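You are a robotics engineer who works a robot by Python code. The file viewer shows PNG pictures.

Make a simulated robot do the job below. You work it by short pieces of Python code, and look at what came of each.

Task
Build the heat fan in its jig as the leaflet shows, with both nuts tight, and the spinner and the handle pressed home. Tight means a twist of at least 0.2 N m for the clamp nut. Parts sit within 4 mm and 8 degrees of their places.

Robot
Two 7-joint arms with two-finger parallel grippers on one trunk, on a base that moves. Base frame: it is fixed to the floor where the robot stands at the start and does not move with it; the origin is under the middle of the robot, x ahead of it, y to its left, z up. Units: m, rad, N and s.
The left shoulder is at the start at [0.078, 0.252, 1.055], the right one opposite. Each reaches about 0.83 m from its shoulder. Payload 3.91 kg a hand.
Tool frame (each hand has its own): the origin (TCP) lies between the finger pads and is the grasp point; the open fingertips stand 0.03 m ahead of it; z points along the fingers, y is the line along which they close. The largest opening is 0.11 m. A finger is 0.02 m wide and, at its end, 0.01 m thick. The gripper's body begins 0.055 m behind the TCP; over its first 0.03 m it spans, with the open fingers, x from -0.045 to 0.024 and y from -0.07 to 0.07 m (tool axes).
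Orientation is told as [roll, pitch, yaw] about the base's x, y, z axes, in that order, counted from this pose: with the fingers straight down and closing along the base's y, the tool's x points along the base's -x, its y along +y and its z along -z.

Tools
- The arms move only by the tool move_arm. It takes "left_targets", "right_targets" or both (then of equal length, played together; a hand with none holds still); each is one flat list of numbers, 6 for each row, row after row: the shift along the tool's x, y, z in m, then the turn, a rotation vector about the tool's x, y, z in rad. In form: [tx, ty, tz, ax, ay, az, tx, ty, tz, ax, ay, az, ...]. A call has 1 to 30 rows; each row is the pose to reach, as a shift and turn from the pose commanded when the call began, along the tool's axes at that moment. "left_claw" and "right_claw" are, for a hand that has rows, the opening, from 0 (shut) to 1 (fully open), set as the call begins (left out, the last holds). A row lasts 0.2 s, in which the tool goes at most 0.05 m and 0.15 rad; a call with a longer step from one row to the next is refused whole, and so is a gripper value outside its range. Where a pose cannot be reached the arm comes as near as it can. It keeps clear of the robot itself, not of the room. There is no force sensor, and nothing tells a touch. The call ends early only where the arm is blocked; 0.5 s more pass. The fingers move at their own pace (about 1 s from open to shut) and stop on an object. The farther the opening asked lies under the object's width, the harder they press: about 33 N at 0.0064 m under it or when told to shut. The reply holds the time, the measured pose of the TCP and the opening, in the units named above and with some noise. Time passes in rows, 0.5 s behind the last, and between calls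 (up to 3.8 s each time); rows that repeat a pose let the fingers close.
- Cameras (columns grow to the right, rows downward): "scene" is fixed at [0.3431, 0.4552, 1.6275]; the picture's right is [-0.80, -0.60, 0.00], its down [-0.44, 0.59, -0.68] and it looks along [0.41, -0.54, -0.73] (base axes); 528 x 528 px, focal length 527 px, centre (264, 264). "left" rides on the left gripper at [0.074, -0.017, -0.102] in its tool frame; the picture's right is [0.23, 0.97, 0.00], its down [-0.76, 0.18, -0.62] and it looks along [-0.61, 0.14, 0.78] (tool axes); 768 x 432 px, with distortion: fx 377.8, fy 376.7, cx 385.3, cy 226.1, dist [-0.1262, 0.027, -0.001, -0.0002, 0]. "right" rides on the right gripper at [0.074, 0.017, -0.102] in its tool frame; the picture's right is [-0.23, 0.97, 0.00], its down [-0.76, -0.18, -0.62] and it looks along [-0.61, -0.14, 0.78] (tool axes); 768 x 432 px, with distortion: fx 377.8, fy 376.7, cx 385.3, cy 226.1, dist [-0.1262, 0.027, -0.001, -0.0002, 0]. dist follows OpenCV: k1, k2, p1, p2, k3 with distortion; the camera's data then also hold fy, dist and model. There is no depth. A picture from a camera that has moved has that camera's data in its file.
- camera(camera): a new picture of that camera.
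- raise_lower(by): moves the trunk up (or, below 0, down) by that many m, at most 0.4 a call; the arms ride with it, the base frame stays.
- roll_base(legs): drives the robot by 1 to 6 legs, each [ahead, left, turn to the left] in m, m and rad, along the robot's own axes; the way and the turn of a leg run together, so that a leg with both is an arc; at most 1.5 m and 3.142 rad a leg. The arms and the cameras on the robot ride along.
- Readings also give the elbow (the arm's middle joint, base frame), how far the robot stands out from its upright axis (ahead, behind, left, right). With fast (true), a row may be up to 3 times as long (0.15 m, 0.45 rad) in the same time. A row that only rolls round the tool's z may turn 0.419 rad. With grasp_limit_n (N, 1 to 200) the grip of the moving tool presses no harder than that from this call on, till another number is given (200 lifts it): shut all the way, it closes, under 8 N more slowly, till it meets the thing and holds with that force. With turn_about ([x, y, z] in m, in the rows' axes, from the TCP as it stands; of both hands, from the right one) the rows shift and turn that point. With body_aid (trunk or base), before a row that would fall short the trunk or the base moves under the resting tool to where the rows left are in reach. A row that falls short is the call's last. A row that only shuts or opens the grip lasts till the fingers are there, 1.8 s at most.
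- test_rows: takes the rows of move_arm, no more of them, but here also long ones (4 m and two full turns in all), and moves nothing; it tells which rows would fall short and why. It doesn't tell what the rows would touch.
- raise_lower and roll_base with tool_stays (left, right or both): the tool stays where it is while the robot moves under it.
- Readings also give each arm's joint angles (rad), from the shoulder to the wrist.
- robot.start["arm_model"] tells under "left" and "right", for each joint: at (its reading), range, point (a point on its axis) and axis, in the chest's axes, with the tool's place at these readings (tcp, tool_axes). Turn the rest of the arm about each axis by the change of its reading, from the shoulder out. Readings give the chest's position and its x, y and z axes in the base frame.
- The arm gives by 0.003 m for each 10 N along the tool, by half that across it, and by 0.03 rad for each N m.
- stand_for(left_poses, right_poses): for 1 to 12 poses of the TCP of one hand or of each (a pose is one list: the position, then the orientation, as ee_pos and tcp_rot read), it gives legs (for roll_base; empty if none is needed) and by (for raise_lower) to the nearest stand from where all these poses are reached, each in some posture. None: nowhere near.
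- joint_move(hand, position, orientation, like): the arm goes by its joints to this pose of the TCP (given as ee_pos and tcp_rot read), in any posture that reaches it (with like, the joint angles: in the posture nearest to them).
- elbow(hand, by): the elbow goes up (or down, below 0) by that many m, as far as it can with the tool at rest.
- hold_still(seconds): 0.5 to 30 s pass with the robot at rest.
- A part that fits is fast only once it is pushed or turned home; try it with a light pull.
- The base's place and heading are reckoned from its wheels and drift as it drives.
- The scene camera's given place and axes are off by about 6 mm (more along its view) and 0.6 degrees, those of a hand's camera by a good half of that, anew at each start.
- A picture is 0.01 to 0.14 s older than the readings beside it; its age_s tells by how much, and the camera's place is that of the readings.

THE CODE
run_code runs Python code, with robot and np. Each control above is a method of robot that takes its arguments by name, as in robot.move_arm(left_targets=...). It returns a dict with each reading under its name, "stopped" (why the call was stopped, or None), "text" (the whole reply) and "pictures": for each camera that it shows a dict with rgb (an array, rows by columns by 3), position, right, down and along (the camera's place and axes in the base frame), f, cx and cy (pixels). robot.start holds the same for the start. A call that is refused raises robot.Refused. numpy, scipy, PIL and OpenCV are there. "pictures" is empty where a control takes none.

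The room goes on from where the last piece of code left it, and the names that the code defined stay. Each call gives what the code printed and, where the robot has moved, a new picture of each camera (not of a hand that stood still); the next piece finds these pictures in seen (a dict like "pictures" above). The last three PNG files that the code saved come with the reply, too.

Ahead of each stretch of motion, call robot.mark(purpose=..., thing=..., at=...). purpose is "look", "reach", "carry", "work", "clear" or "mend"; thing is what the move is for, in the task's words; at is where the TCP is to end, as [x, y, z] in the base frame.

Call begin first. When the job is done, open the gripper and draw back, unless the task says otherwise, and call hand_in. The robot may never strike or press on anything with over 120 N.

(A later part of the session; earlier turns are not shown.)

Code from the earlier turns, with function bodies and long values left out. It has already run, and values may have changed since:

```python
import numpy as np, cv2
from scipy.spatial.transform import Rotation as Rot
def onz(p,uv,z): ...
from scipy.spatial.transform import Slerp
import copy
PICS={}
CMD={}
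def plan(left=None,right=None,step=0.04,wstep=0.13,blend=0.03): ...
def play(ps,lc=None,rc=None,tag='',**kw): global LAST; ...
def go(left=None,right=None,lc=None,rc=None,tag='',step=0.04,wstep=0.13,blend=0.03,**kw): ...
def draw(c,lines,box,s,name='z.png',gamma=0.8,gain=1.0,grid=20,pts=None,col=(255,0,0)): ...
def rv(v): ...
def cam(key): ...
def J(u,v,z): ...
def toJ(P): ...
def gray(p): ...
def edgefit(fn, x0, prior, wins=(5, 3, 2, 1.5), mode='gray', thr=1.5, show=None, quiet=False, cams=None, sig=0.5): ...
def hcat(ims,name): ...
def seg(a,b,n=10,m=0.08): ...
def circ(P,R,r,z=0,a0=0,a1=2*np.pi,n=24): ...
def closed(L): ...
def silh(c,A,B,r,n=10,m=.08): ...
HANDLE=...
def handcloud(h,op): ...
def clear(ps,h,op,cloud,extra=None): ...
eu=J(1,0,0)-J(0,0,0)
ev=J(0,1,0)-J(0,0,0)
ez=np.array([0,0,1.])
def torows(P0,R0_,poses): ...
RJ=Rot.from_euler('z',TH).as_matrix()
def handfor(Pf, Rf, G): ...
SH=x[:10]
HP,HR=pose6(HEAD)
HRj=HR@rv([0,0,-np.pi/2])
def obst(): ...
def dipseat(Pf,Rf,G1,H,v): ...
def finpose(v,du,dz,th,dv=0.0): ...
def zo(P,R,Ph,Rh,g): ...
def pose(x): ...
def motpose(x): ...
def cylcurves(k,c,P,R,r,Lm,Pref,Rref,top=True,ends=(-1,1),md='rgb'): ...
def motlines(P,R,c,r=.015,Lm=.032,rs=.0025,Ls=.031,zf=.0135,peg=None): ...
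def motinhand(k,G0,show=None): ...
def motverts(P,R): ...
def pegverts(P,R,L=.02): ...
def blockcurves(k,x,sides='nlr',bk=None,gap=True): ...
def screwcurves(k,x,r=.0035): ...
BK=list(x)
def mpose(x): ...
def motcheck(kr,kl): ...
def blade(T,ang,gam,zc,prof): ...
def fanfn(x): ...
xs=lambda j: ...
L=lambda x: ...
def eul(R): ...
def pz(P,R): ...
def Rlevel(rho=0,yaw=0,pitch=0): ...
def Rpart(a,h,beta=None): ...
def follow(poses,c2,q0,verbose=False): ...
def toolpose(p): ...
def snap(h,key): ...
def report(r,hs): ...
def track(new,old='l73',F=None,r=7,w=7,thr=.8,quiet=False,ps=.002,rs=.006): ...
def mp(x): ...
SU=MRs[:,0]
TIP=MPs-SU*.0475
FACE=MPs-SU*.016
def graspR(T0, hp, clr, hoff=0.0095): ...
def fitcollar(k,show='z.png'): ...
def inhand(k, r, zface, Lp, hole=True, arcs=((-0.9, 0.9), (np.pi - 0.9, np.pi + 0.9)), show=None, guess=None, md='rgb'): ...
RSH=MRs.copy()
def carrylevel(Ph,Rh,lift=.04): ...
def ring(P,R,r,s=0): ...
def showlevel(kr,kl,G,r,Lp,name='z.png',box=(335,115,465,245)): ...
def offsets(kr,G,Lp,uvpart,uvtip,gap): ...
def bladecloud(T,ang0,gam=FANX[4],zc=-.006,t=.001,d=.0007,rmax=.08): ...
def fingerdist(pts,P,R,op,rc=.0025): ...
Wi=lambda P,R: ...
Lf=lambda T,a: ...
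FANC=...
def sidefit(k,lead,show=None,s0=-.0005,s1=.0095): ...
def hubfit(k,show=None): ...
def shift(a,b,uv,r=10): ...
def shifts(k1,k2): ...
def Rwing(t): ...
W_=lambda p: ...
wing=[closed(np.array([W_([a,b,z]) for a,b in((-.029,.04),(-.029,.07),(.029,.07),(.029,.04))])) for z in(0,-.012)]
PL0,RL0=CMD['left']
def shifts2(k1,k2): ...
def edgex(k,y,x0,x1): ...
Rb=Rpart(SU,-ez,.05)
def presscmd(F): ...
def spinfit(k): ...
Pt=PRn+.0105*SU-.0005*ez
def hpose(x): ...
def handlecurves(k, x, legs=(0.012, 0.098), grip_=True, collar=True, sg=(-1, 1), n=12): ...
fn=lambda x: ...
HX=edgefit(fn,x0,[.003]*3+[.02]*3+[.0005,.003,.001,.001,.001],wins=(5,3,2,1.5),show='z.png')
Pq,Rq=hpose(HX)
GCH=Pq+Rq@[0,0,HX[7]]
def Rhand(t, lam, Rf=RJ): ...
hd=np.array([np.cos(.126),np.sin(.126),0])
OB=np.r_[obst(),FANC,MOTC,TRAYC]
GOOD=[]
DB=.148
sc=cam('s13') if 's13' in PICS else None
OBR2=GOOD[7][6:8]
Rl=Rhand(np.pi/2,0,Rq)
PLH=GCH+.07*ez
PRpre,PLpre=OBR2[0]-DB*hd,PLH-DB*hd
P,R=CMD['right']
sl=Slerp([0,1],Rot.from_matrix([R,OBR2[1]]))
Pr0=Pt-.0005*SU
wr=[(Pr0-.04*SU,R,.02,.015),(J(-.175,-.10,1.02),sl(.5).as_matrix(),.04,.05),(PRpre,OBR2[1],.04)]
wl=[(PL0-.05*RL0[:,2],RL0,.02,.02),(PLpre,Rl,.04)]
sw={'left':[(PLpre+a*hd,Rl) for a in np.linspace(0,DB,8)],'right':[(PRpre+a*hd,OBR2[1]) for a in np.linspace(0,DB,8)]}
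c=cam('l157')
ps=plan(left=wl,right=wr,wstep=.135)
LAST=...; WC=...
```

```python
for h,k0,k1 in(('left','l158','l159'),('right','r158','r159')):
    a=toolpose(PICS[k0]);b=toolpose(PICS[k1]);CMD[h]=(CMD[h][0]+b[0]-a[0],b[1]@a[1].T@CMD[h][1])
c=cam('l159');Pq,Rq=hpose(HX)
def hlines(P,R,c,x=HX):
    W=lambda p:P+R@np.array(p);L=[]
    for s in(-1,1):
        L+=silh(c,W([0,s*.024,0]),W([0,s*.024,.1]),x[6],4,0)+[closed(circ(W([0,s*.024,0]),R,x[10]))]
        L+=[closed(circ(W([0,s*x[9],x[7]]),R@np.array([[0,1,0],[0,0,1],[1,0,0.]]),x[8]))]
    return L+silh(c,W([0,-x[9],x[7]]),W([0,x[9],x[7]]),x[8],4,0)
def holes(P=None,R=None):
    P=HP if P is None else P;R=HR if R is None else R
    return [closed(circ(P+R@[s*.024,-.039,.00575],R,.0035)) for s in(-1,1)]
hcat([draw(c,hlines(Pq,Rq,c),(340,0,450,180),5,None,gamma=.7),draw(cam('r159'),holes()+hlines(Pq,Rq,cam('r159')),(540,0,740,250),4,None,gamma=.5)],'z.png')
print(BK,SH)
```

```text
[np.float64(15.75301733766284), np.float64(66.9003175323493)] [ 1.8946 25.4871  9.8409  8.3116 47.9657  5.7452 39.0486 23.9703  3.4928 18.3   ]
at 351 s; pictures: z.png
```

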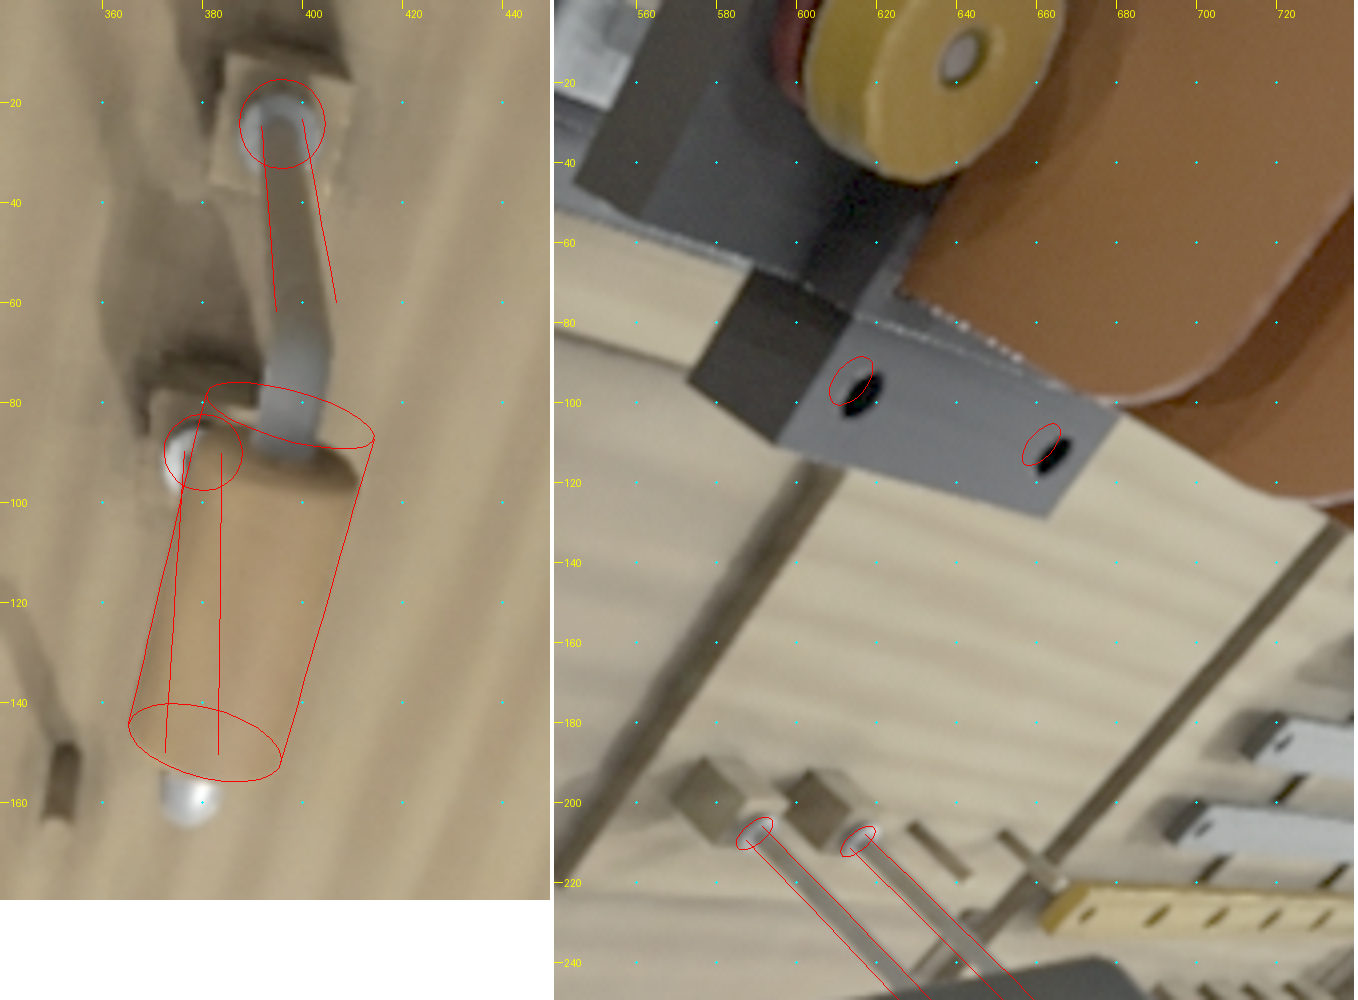

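```python
RY_=np.array([[0,1,0],[0,0,1],[1,0,0.]])   # columns: z,x,y -> circle normal along y
def topcurves(k,x,collar=(-1,1),legs=(.01,.095),ends=True):
    c=cam(k);P,R=hpose(x);W=lambda p:P+R@np.array(p);o=[]
    o+=[(k,q,0,'rgb') for q in silh(c,W([0,-.024,legs[0]]),W([0,-.024,legs[1]]),x[6],10,0)]
    o+=[(k,q,0,'rgb') for q in silh(c,W([0,-.008,x[7]]),W([0,.013,x[7]]),x[8],10,0)]
    if -1 in collar:o+=[(k,circ(W([0,-.024,-.001]),R,x[10],0,a,b,6),0,'rgb') for a,b in((-.9,.7),(np.pi-.7,np.pi+.9))]
    if 1 in collar:o+=[(k,circ(W([0,.024,-.001]),R,x[10],0,-.7,.9,6),0,'rgb')]
    if ends:o+=[(k,circ(W([0,x[9],x[7]]),R@RY_,x[8],0,a,b,4),0,'rgb') for a,b in((-1.2,-.5),(.5,1.2))]
    return o
x1=HX.copy();x1[9]=.0155;x1[10]=.0056
HX2=edgefit(lambda x:topcurves('l159',x),x1,[.002,.002,.0005,.003,.005,.01,.0002,.0005,.0004,.001,.0003],wins=(4,2.5,1.5),show='z.png')
P2,R2=hpose(HX2);GC2=P2+R2@[0,0,HX2[7]];print(toJ(P2),HX2[3:6].round(4),HX2[6:]*1e3,toJ(GC2))
c=cam('l159');print('grip in tool',c['R'].T@(GC2-c['P'])*1e3,(c['R'].T@R2).round(3))
# block model from the wing pictures and the right view
def blk(k,x,b,edges):
    P,R=HP+x[:3],rv(x[3:6])@HR;W=lambda p:P+R@np.array(p);zt=.00575;o=[]
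    E=dict(back=([-b[0],-b[1],zt],[b[0],-b[1],zt]),l=([b[0],-b[1],zt],[b[0],-.031,zt]),r=([-b[0],-b[1],zt],[-b[0],-.031,zt]),
           lv=([b[0],-b[1],zt],[b[0],-b[1],-b[2]]),rv=([-b[0],-b[1],zt],[-b[0],-b[1],-b[2]]),lb=([b[0],-b[1],-b[2]],[b[0],-.031,-b[2]]),rb=([-b[0],-b[1],-b[2]],[-b[0],-.031,-b[2]]))
    for e in edges:o.append((k,seg(W(E[e][0]),W(E[e][1]),14 if e=='back' else 6),0,'rgb'))
    o+=[(k,circ(W([s*.024,-.039,zt]),R,b[3],n=12),0,'gray') for s in(-1,1)]
    return o
b0=[.033,.049,.012,.0033]
fn=lambda y:blk('l157',y[:6],y[12:],['back','l','r','lv'])+blk('r159',y[6:12],y[12:],['back','l','r','rv','rb'])
c=cam('r159');d0=onz(c,(616.5,98.3),.9655)-(HP+HR@[-.024,-.039,.00575]);print(d0)
y=edgefit(fn,[0]*6+[*d0,0,0,0]+b0,[.002]*3+[.004]*3+[.002]*3+[.004]*3+[.002,.002,.002,.0004],wins=(5,3,2,1.5),show='y.png')
print((RJ.T@y[:3]*1e3).round(2),y[3:6].round(4),(RJ.T@y[6:9]*1e3).round(2),y[9:12].round(4),y[12:]*1e3);BB=y[12:];XR=y[6:12]
```

```text
edgefit n 66 of 66 med|e| 0.13 out 2
[0.1762 0.1853 0.8843] [ 0.0045 -0.0007 -0.0073] [  2.798  110.5495   7.9354  14.8094   5.4793] [0.1761 0.1848 0.9949]
grip in tool [-1.046   0.4118 70.8574] [[ 0.001 -1.     0.003]
 [-1.    -0.001 -0.004]
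 [ 0.004 -0.003 -1.   ]]
[ 0.0009  0.0039 -0.0001]
edgefit n 116 of 118 med|e| 0.18 out 2
[ 1.53 -0.12  0.67] [ 0.0032 -0.0003  0.0087] [0.98 2.23 1.06] [0.0015 0.0005 0.0079] [34.1667 48.7411 13.7389  3.3664]
at 351 s; pictures: z.png, y.png
```

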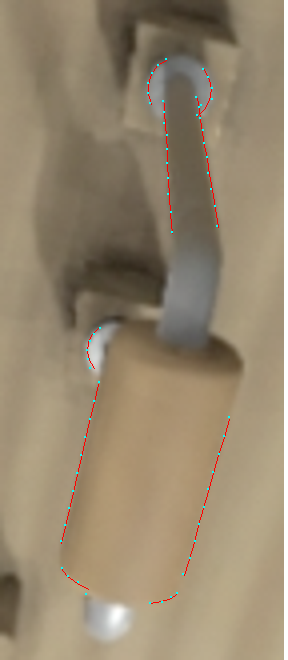

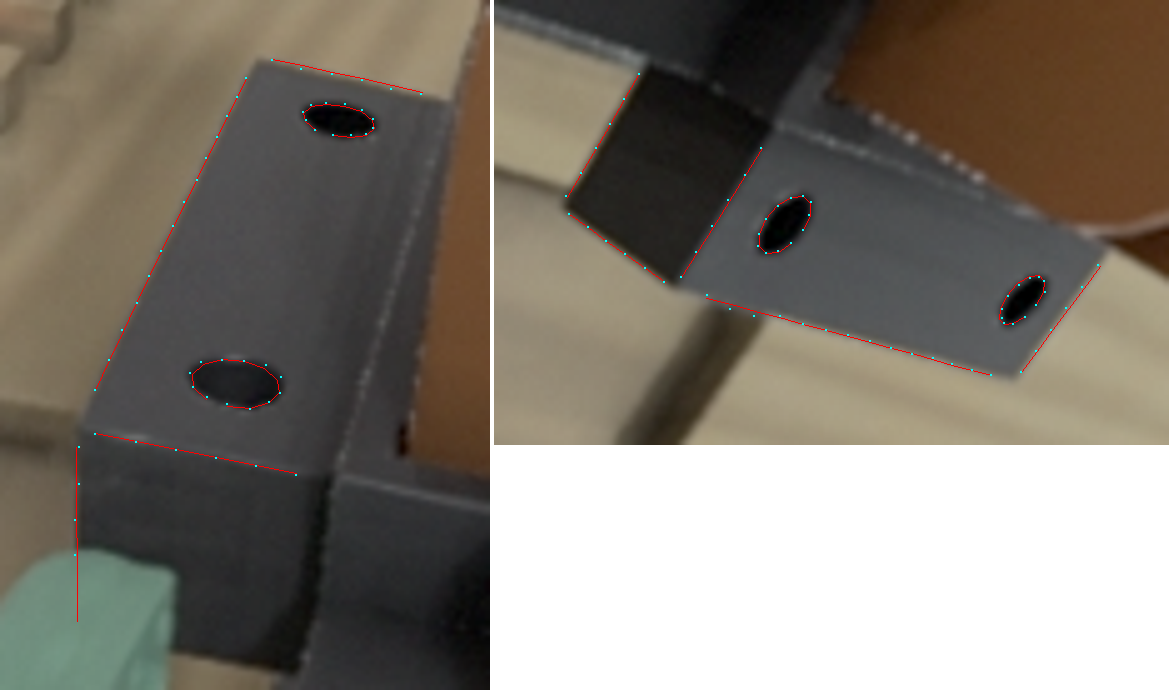

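```python
P,R=CMD['left'];c=cam('l159')
Rg=Rhand(np.pi/2,0,R2@rv([-HX2[3],-HX2[4],0]));Pg=GC2+.017*ez
robot.mark(purpose='reach',thing='handle',at=list(map(float,Pg)))
go(left=[(Pg,Rg,.018)],lc=.3,tag='handle down')
snap('left','l160');snap('right','r160')
c=cam('l160');print('grip in tool',c['R'].T@(GC2-c['P'])*1e3)
hcat([draw(c,hlines(P2,R2,c,HX2),(320,0,470,260),3,None,gamma=.7)],'z.png')
```

```text
left cmd J [0.1761 0.1848 1.0119] | meas-cmd [-1.1 -2.   3.5] fk-cmd [-1.4 -1.1  3. ] rot [ 0.001 -0.007 -0.   ] open 0.0333 q [ 2.53  0.34 -1.9   1.03 -1.16  1.6  -0.96]
t 352.1 stopped None chest [0.2895, -0.131, 1.0747]
grip in tool [-1.0737 -0.9607 20.1071]
at 352 s; pictures: scene, left, z.png
```

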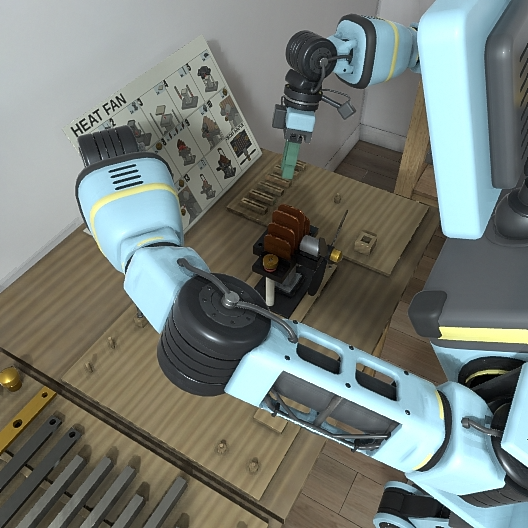

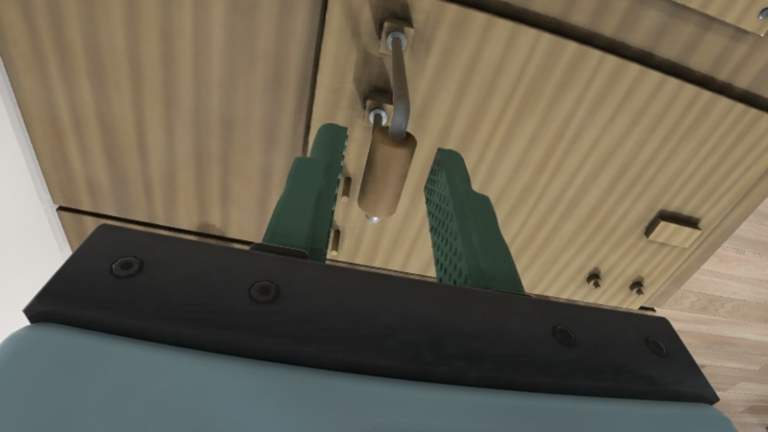

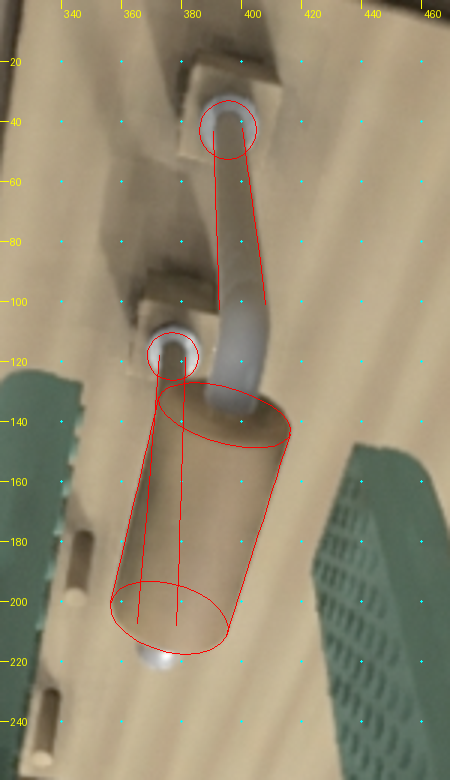

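```python
P,R=CMD['left']
play({'left':[(P+.001*eu,R)]*4},lc=0,tag='grip handle')
snap('left','l161');snap('right','r161')
c=cam('l161')
def topcurves2(k,x):
    c=cam(k);P,R=hpose(x);W=lambda p:P+R@np.array(p);o=[]
    o+=[(k,q,0,'rgb') for q in silh(c,W([0,-.024,.012]),W([0,-.024,.095]),x[6],10,0)]
    o+=[(k,circ(W([0,-.024,-.001]),R,x[10],0,a,b,6),0,'rgb') for a,b in((-1.5,.5),(np.pi-.5,np.pi+1.5))]
    o+=[(k,circ(W([0,.024,-.001]),R,x[10],0,-2.8,.3,10),0,'rgb')]
    o+=[(k,circ(W([0,x[9],x[7]]),R@RY_,x[8],0,a,b,4),0,'rgb') for a,b in((-1.0,-.4),(.4,1.0))]
    return o
HX3=edgefit(lambda x:topcurves2('l161',x),HX2,[.002,.002,.0007,.008,.012,.02,.0002,.0001,.0001,.0002,.0002],wins=(3,2,1.5),show='z.png')
P3,R3=hpose(HX3);print(toJ(P3),HX3[3:6].round(4),HX3[6:]*1e3)
GH=(c['R'].T@(P3-c['P']),c['R'].T@R3);print(GH[0]*1e3,GH[1].round(3),'grip',(GH[0]+GH[1]@[0,0,HX3[7]])*1e3)
```

```text
left cmd J [0.1771 0.1848 1.0119] | meas-cmd [-1.   0.9  3. ] fk-cmd [-1.8  0.3  2.8] rot [-0.004 -0.003  0.001] open 0.0147 q [ 2.53  0.34 -1.9   1.01 -1.16  1.61 -0.97]
t 352.9 stopped None chest [0.2896, -0.1309, 1.0746]
edgefit n 47 of 50 med|e| 0.17 out 0
[0.1765 0.1847 0.8848] [ 0.0058  0.0005 -0.0076] [  2.8174 110.5515   7.9398  14.8293   5.4539]
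[  0.0071  -0.0683 129.8649] [[ 0.    -1.     0.009]
 [-1.    -0.    -0.003]
 [ 0.003 -0.009 -1.   ]] grip [ 0.9866 -0.3716 19.3182]
at 353 s; pictures: scene, left, z.png
```

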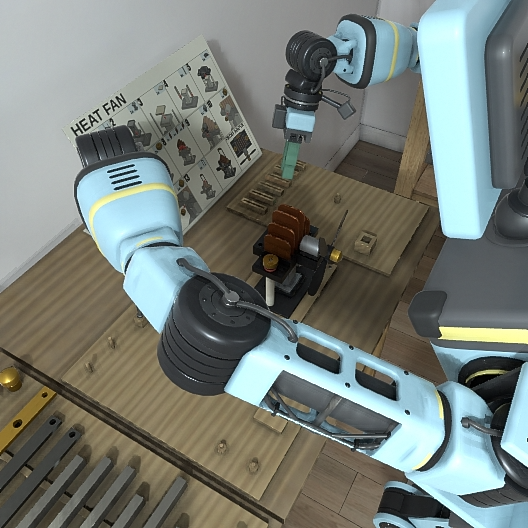

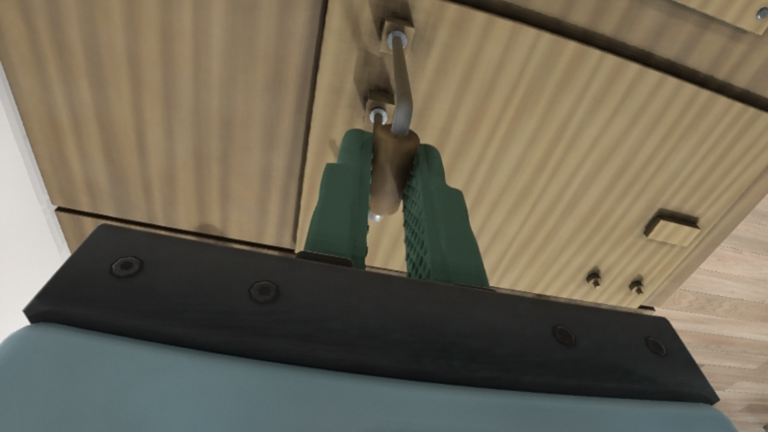

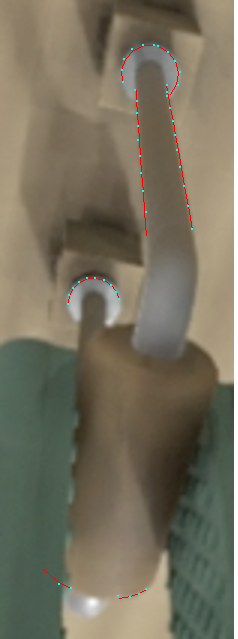

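```python
HP2,HR2=HP+RJ@[.001,.002,0],rv(XR[3:]*[0,0,1])@HR
HOLE2=HP2+HR2@[0,-.039,.00575];RH2=rv(XR[3:]*[0,0,1])@HRj
Ph,Rh=handfor(HOLE2+.030*ez,RH2,GH);print(toJ(Ph))
P,R=CMD['left']
wp=[(P+.045*ez,R,.015,.015),(J(.11,.07,Ph[2]+.006),Rh,.04,.04),(Ph+.018*eu+.008*ez,Rh,.03,.012),(Ph,Rh,.012)]
ps=plan(left=wp);print(len(ps['left']))
ex=np.array([GH[0]+GH[1]@[0,s*.024,z] for s in(-1,1) for z in np.arange(-.0245,.11,.004)])
RHC=CMD['right'][0]+handcloud('right',.031)@CMD['right'][1].T
print(clear(ps,'left',.015,np.r_[obst(),FANC],ex),clear(ps,'left',.015,RHC,ex))
t=robot.test_rows(left_targets=torows(*CMD['left'],ps['left']))['text'];print(t)
if t.startswith('every'):
    robot.mark(purpose='carry',thing='handle',at=list(map(float,Ph-.026*ez)))
    play(ps,tag='handle carry')
    snap('left','l162');snap('right','r162')
    c=cam('l162');Pn,Rn=c['P']+c['R']@GH[0],c['R']@GH[1]
    hcat([draw(c,hlines(Pn,Rn,c,HX3)+holes(HP2,HR2),(330,0,450,150),6,None,gamma=.6),draw(cam('r162'),holes(HP+XR[:3],rv(XR[3:])@HR)+hlines(Pn,Rn,cam('r162'),HX3),(590,50,750,200),6,None,gamma=.5)],'z.png')
```

```text
[0.0391 0.0036 1.1253]
12
[163, 170, 172, 149, 122, 92, 65, 46, 30, 15, 7, 4] [192, 195, 198, 179, 156, 139, 126, 103, 84, 61, 57, 57]
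every row is in reach
left cmd J [0.0391 0.0036 1.1253] | meas-cmd [ 0.6 -1.4  0.9] fk-cmd [-0.5 -1.3  1.4] rot [ 0.001 -0.001  0.   ] open 0.0147 q [ 2.78  0.12 -1.75  1.24 -0.93  1.68 -0.48]
t 355.7 stopped None chest [0.2894, -0.1321, 1.0751]
at 356 s; pictures: scene, left, z.png
```

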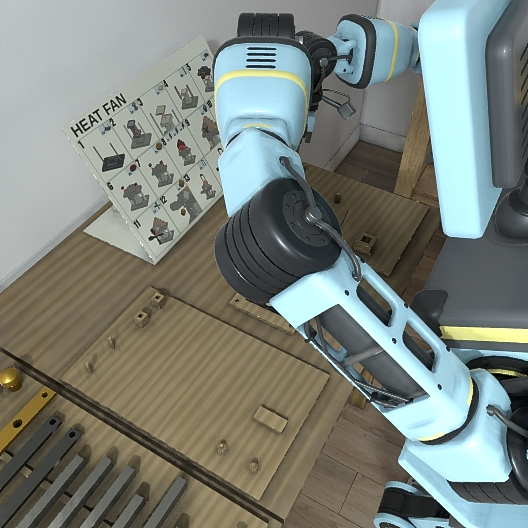

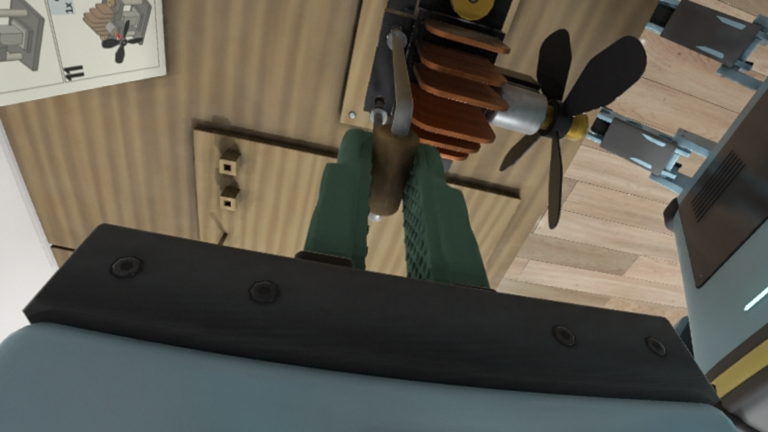

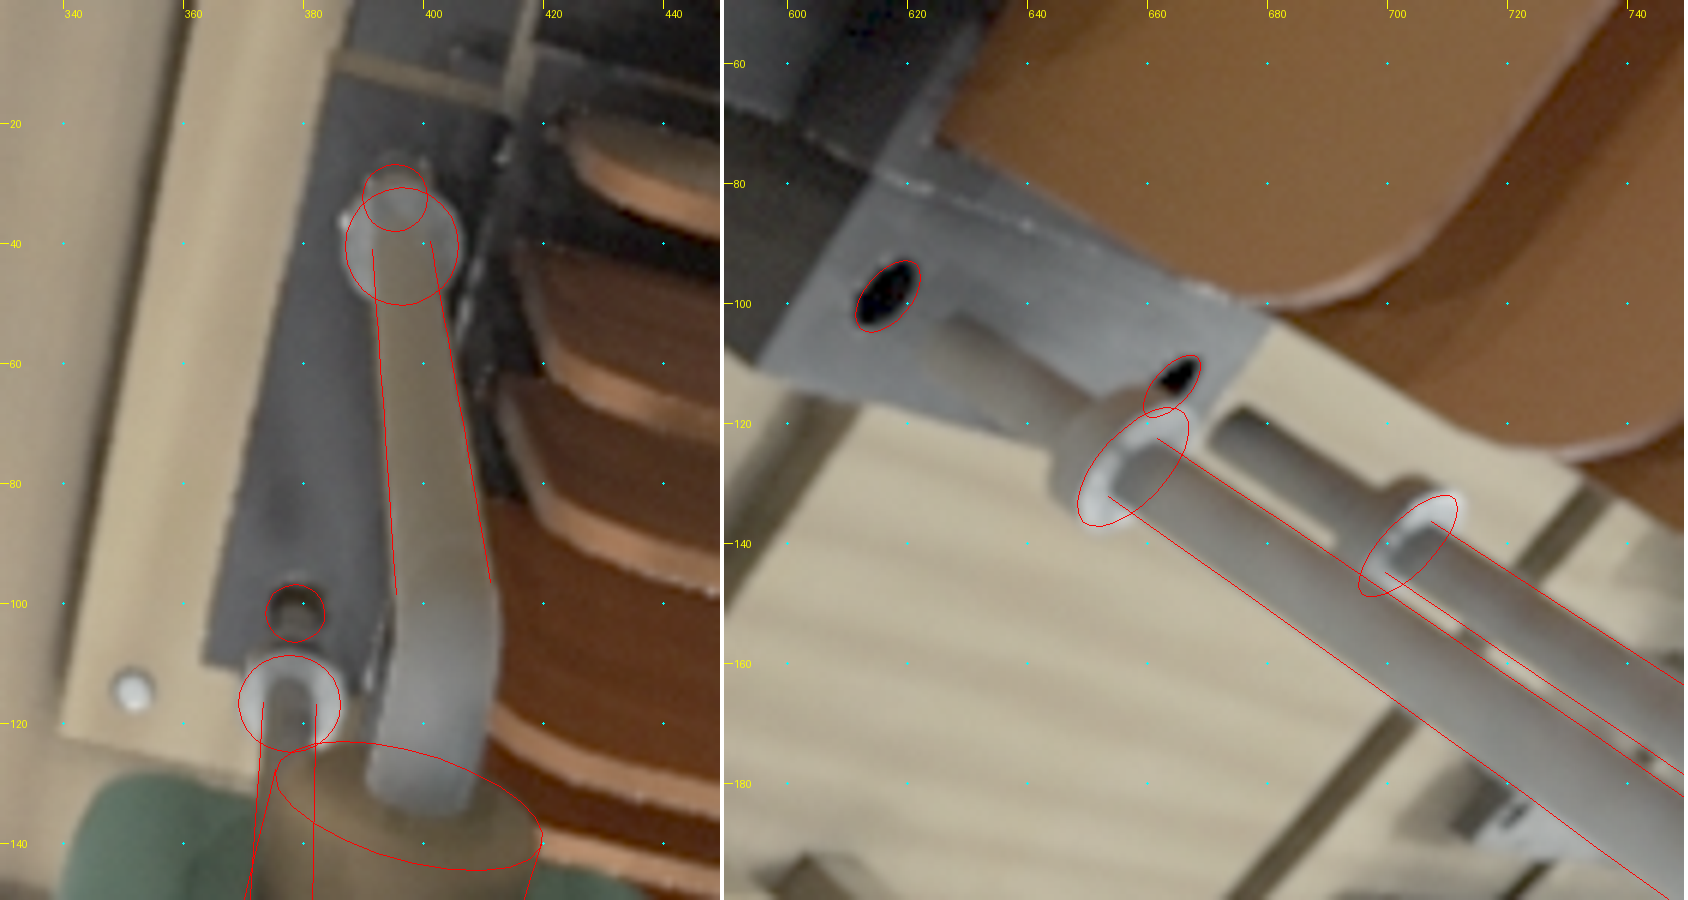

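```python
PIN=[.0205,.0028,.0035]
def relfit(kl,kr,x0=None,show=None,rholes=(-1,1),lholes=(1,),pins=True,wins=(3,2,1.5),free=False):
    cl,cr=cam(kl),cam(kr);Pn,Rn=cl['P']+cl['R']@GH[0],cl['R']@GH[1]
    BRJ=HR2.T@RH2
    def frames(x):
        Bl=(HP2+x[:3],rv(x[3:6])@HR2);Br=(HP+XR[:3]+x[6:9],rv(x[9:12])@rv(XR[3:])@HR)
        Hl=(Pn+x[12:15],rv(x[15:18])@Rn)
        rel=(Bl[1].T@(Hl[0]-Bl[0]),Bl[1].T@Hl[1]);Hr=(Br[0]+Br[1]@rel[0],Br[1]@rel[1]);return Bl,Br,Hl,Hr,rel
    def fn(x):
        Bl,Br,Hl,Hr,rel=frames(x);o=[];zt=.00575;b=BB
        for k,(P,R),es,hs in((kl,Bl,('back','l'),lholes),(kr,Br,('backr','r','rv','rb'),rholes)):
            W=lambda p:P+R@np.array(p)
            E=dict(back=([-b[0],-b[1],zt],[b[0],-b[1],zt]),backr=([-b[0],-b[1],zt],[-.005,-b[1],zt]),l=([b[0],-b[1],zt],[b[0],-.044,zt]),r=([-b[0],-b[1],zt],[-b[0],-.031,zt]),rv=([-b[0],-b[1],zt],[-b[0],-b[1],-b[2]]),rb=([-b[0],-b[1],-b[2]],[-b[0],-.031,-b[2]]))
            for e in es:o.append((k,seg(W(E[e][0]),W(E[e][1]),dict(back=16,l=3).get(e,7)),0,'rgb'))
            for s in hs:
                if k==kl:o.append((k,circ(W([s*.024,-.039,zt]),RH2,b[3],0,-2.9,-.2,8),0,'gray'))
                elif s<0:o.append((k,circ(W([s*.024,-.039,zt]),R,b[3],n=12),0,'gray'))
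                else:o.append((k,circ(W([s*.024,-.039,zt]),RH2,b[3],0,1.6,4.0,7),0,'gray'))
        P,R=Hl;W=lambda p:P+R@np.array(p)
        o+=[(kl,q,0,'rgb') for q in silh(cl,W([0,-.024,.03]),W([0,-.024,.095]),HX3[6],6,0)[:1]]
        o+=[(kl,circ(W([0,-.024,-.001]),R,HX3[10],0,a,b_,5),0,'rgb') for a,b_ in((-.6,.5),(np.pi-.5,np.pi+.6))]
        o+=[(kl,circ(W([0,.024,-.001]),R,HX3[10],0,a,b_,5),0,'rgb') for a,b_ in((-2.9,-2.2),(-.9,.3))]
        P,R=Hr;W=lambda p:P+R@np.array(p)
        for s in(-1,1):
            o+=[(kr,q,0,'rgb') for q in silh(cr,W([0,s*.024,.008]),W([0,s*.024,.035]),HX3[6],8,0)[(0 if s>0 else 1):(1 if s>0 else 2)]]
            o+=[(kr,circ(W([0,s*.024,0]),R,x[21],0,a,b_,4),0,'rgb') for a,b_ in((-.4,.5),(np.pi-.5,np.pi+.4))]
            o+=[(kr,circ(W([0,s*.024,0]),R,x[21],0,-2.5,-.6,7),0,'gray')]
        if pins:
            o+=[(kr,q,0,'rgb') for q in silh(cr,W([0,.024,-x[18]+.002]),W([0,.024,-.009]),x[19],6,0)]
            o+=[(kr,circ(W([0,.024,-x[18]]),R,x[19]*.8,0,-2.4,-.7,5),0,'rgb')]
            o+=[(kr,q,0,'gray') for q in silh(cr,W([0,-.024,-x[18]+.002]),W([0,-.024,-.009]),x[19],6,0)]
        return o
    x0=np.r_[np.zeros(18),PIN,.0056] if x0 is None else x0
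    pr=[.002,.002,.0015,.003,.003,.006]+[.0015]*3+[.003]*3+[.0004,.0004,.0004,.003,.003,.004]+([.002,.0003] if free else [.0001,.0001])+[.001,.0003]
    x=edgefit(fn,x0,pr,wins=wins,show=show)
    Bl,Br,Hl,Hr,rel=frames(x)
    p=BRJ.T@(rel[0]-[0,-.039,.00575]);Rr=BRJ.T@rel[1];tip=p+Rr@[0,0,-x[18]]
    print('collar top rel holes',(p*1e3).round(2),'tips',(tip*1e3).round(2),'rot',Rot.from_matrix(Rr).as_rotvec().round(4),'pin',(x[18:]*1e3).round(2))
    print(' corr L',(RJ.T@x[:3]*1e3).round(1),(x[3:6]*1e3).round(1),'R',(RJ.T@x[6:9]*1e3).round(1),(x[9:12]*1e3).round(1),'H',(x[12:18]*1e3).round(1));return x,tip,Rot.from_matrix(Rr).as_rotvec()
x,tip,rot=relfit('l162','r162',show='z.png',free=True)
```

```text
edgefit n 165 of 175 med|e| 0.18 out 12
collar top rel holes [ 0.14 -0.1  30.07] tips [ 0.15 -0.2   9.55] rot [-0.0048 -0.0006  0.0032] pin [20.52  2.73  3.5   5.74]
 corr L [ 0.2 -1.   1. ] [1.8 0.  0.9] R [ 0.1 -0.3  0. ] [ 1.6  0.7 -3.7] H [ 0.1 -0.2 -0.  -3.8 -0.2  5. ]
at 356 s; pictures: z.png
```

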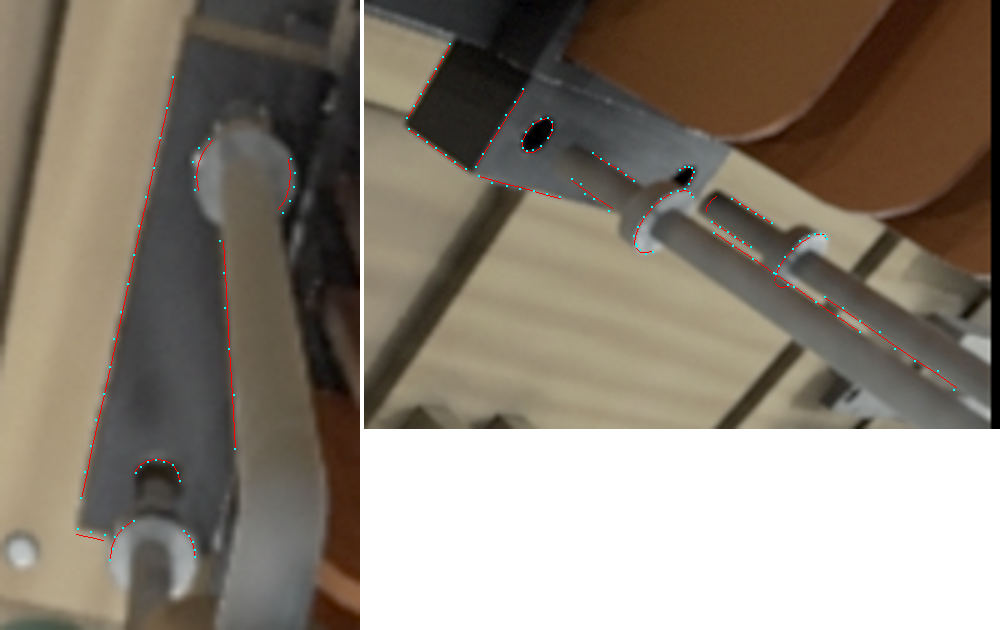

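```python
PIN=[x[18],x[19],x[20]]
P,R=CMD['left']
go(left=[(P-.0075*ez,R,.004)],tag='handle low')
snap('left','l163');snap('right','r163')
x,tip,rot=relfit('l163','r163',show='z.png',rholes=(),lholes=(1,))
hcat([draw(cam('l163'),[],(345,5,425,135),6,None,gamma=.6),draw(cam('r163'),[],(595,75,715,155),9,None,gamma=.5)],'y.png')
```

```text
left cmd J [0.0391 0.0036 1.1178] | meas-cmd [0.6 0.3 2.1] fk-cmd [-0.5 -0.8  1.4] rot [-0.001 -0.     0.003] open 0.0147 q [ 2.77  0.12 -1.76  1.26 -0.94  1.67 -0.47]
t 356.5 stopped None chest [0.2893, -0.1321, 1.0751]
edgefit n 151 of 156 med|e| 0.18 out 16
collar top rel holes [-0.18  0.8  23.52] tips [-0.19  0.76  3.03] rot [-0.0018  0.0008  0.0022] pin [20.49  2.75  3.5   5.82]
 corr L [ 0.6 -1.3  0.8] [0.1 0.2 3.7] R [ 0.2  0.9 -1.3] [-0.3  0.5 -0.8] H [ 0.1 -0.2  0.  -1.   0.8  5.6]
at 357 s; pictures: scene, left, z.png, y.png
```

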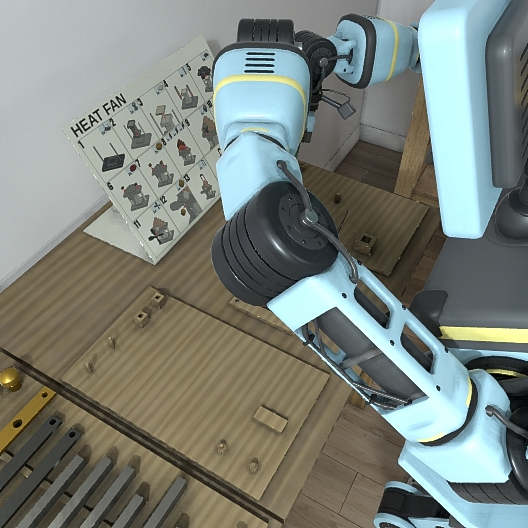

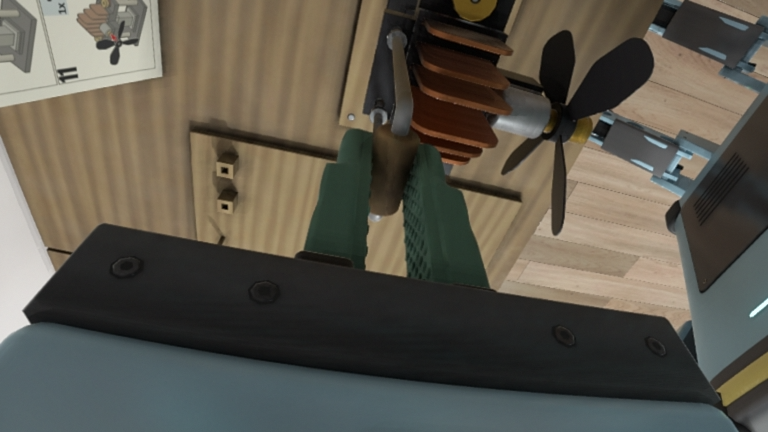

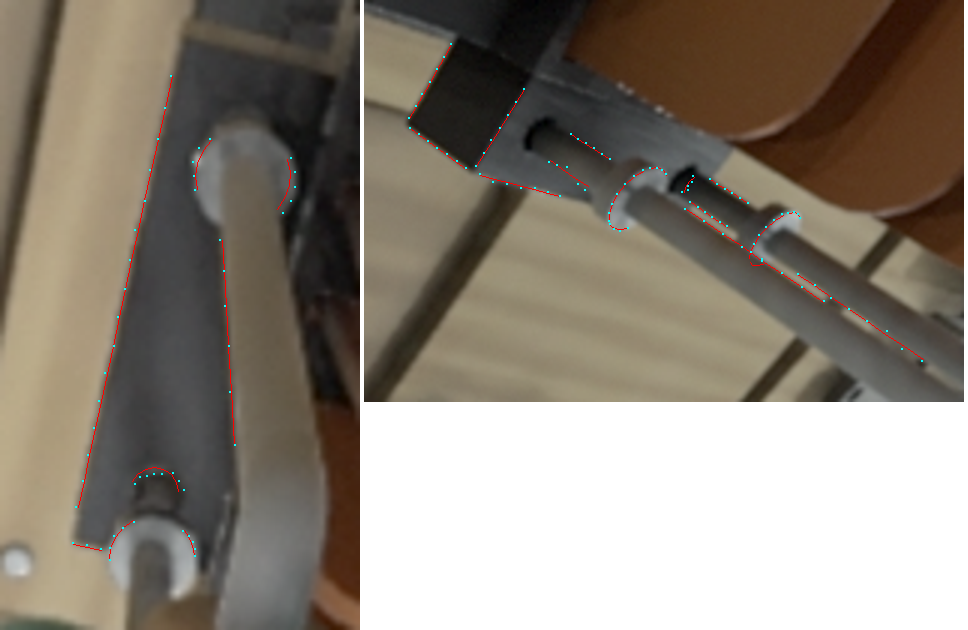

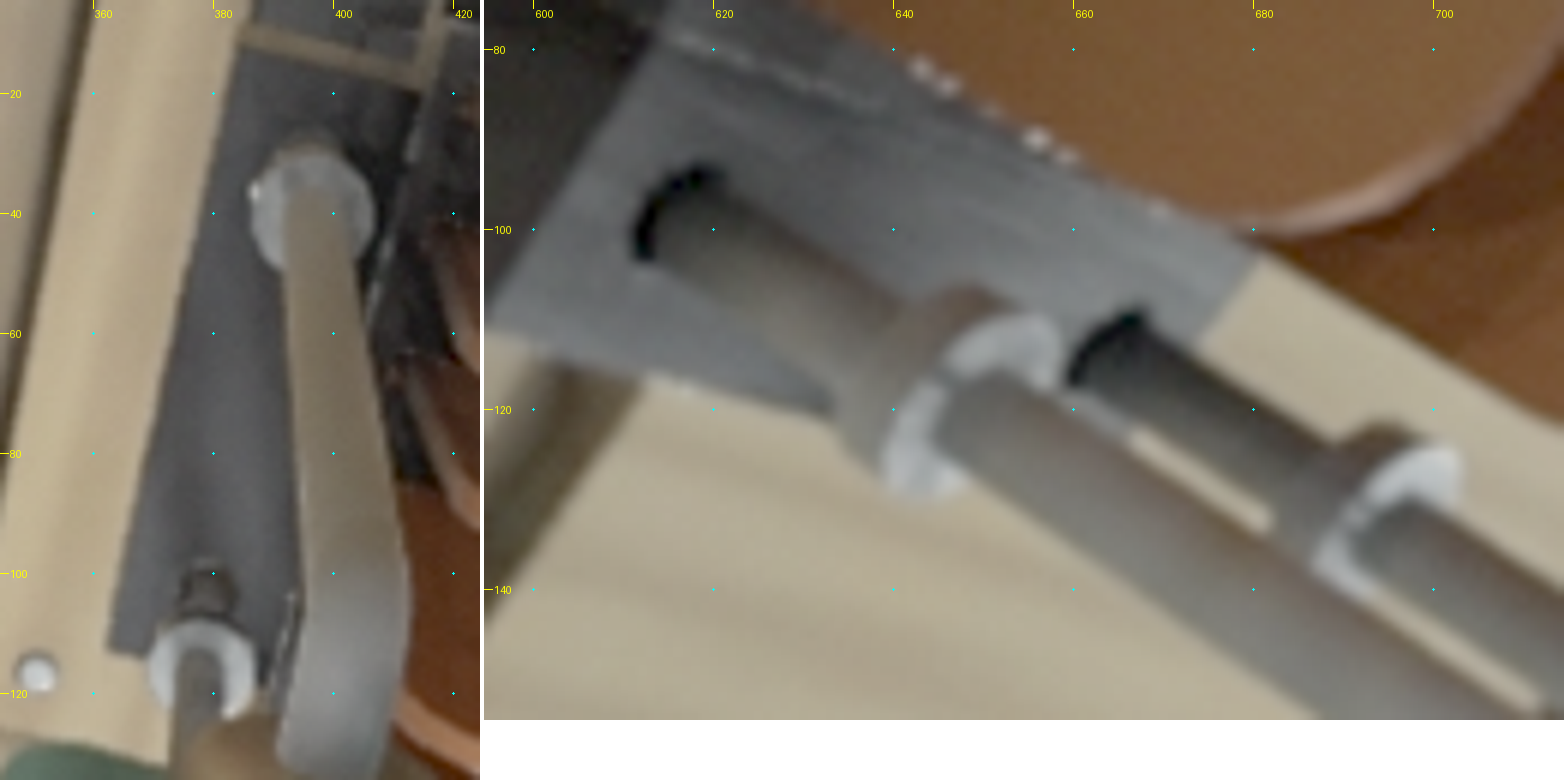

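```python
P,R=CMD['left']
go(left=[(P-.007*ez-.0004*ev+.0001*eu,R,.003)],tag='handle enter')
snap('left','l164');snap('right','r164')
x,tip,rot=relfit('l164','r164',show='z.png',rholes=(),lholes=(),pins=False)
hcat([draw(cam('l164'),[],(345,5,425,135),6,None,gamma=.6),draw(cam('r164'),[],(595,75,715,155),9,None,gamma=.5)],'y.png')
```

```text
left cmd J [0.0392 0.0032 1.1108] | meas-cmd [-0.6 -0.1  2.1] fk-cmd [-0.8 -1.   1.6] rot [0.002 0.001 0.001] open 0.0147 q [ 2.76  0.13 -1.76  1.27 -0.94  1.66 -0.46]
t 357.4 stopped None chest [0.2893, -0.1321, 1.0751]
edgefit n 115 of 119 med|e| 0.16 out 5
collar top rel holes [-0.17  1.08 16.35] tips [-0.22  1.09 -4.17] rot [0.0006 0.0021 0.0052] pin [20.52  2.73  3.5   5.71]
 corr L [ 0.1 -1.7  1.4] [-0.3  0.2 -1.1] R [ 0.2  0.6 -0.9] [ 0.   0.3 -1.4] H [ 0.1 -0.2 -0.1 -0.8  1.1  4.2]
at 357 s; pictures: scene, left, z.png, y.png
```

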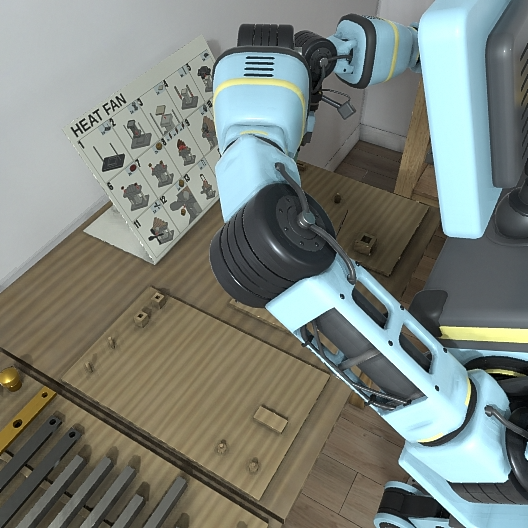

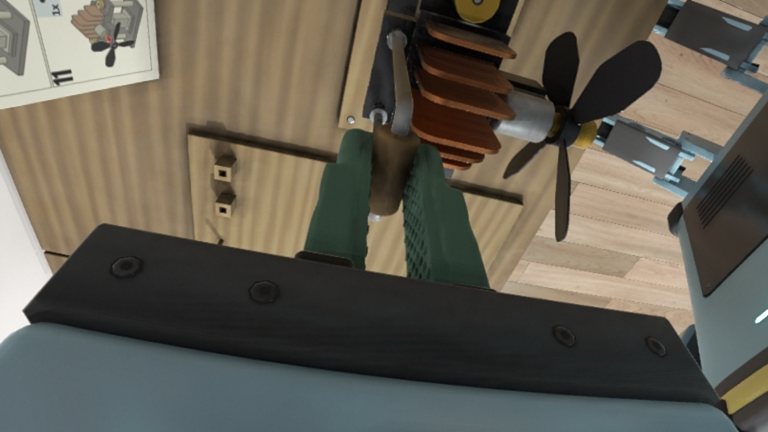

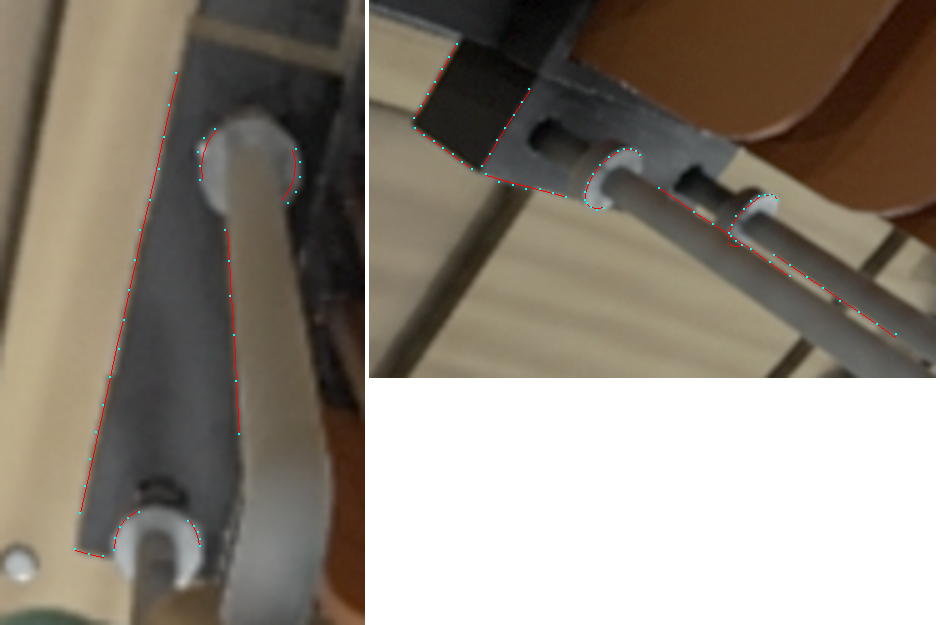

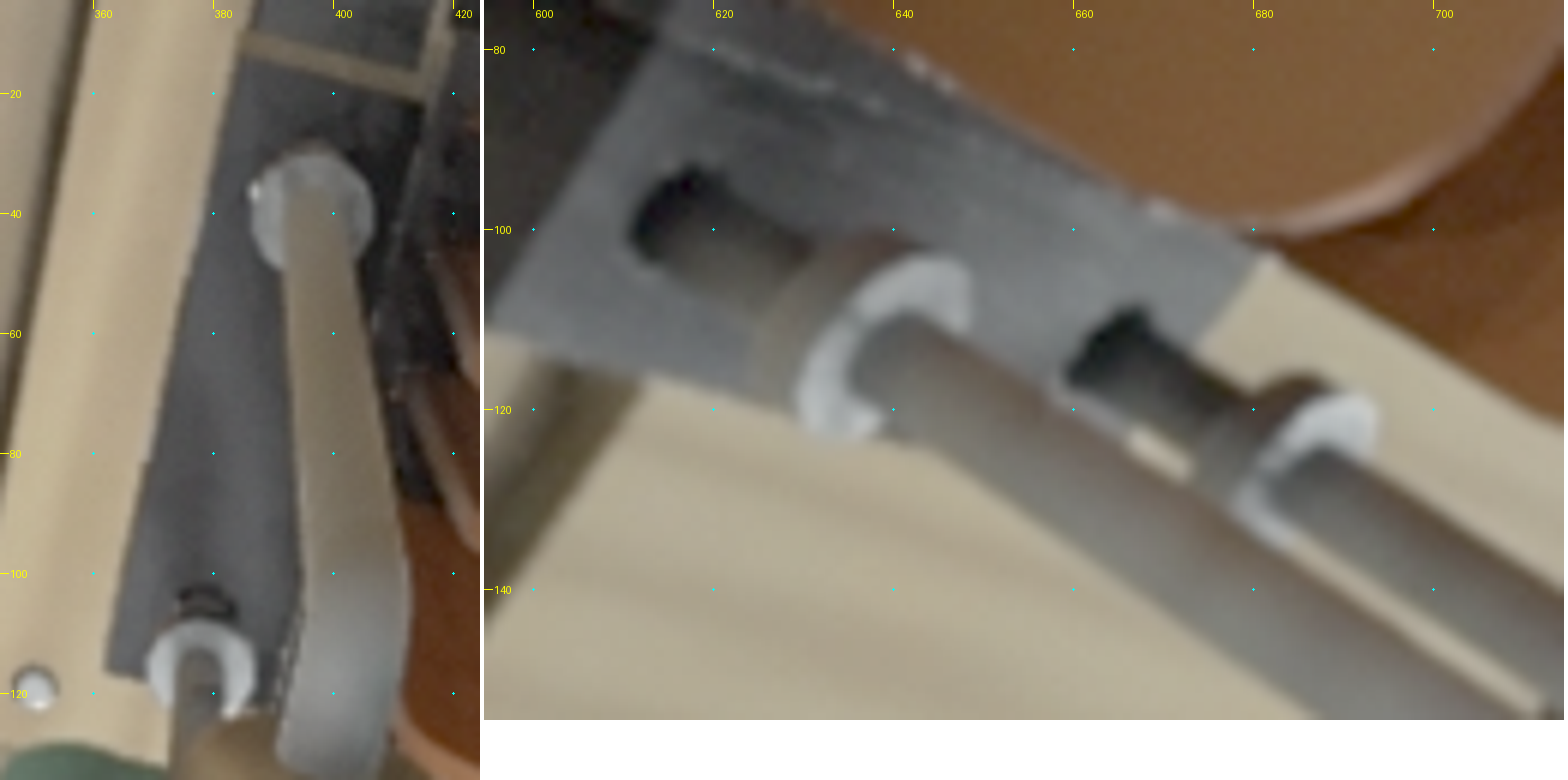

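```python
P,R=CMD['left'];Pseat=P-.0123*ez-.0003*ev
robot.mark(purpose='work',thing='handle',at=list(map(float,Pseat)))
go(left=[(Pseat,R,.005,0),(Pseat-.010*ez,R,.0035)],tag='handle press')
snap('left','l165');snap('right','r165')
hcat([draw(cam('l165'),[],(335,5,445,235),3,None,gamma=.6),draw(cam('r165'),[],(595,75,715,155),9,None,gamma=.5)],'y.png')
def shifts3(k1,k2):
    a=gray(PICS[k1]);b=gray(PICS[k2])
    print({n:shift(a,b,uv)[0].tolist() for n,uv in dict(nut=(641,14),blockc=(574,95),wing=(546,45),screw=(437,38),holder=(258,130),leaf=(115,262),tray=(545,215)).items()})
shifts3('r164','r165')
def inhandshift(k1,k2):
    a=gray(PICS[k1]);b=gray(PICS[k2]);print({n:shift(a,b,uv,r)[0].tolist() for n,(uv,r) in dict(collar=((396,42),7),gripend=((398,131),9),far=((376,216),6)).items()})
inhandshift('l164','l165')
```

```text
left cmd J [0.0392 0.0029 1.0885] | meas-cmd [-0.7 -1.7 12.5] fk-cmd [-0.5  0.2 12. ] rot [-0.008 -0.014  0.001] open 0.0148 q [ 2.74  0.14 -1.76  1.32 -0.97  1.61 -0.44]
t 359.0 stopped None chest [0.2887, -0.1312, 1.0749]
{'nut': [-0.82, 1.66], 'blockc': [-0.31, 0.8], 'wing': [-0.22, 0.99], 'screw': [-0.08, 0.86], 'holder': [0.23, 0.81], 'leaf': [0.57, 0.16], 'tray': [-0.16, -0.05]}
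{'collar': [2.08, 3.65], 'gripend': [0.09, -0.3], 'far': [-0.07, 0.26]}
at 359 s; pictures: scene, left, y.png
```

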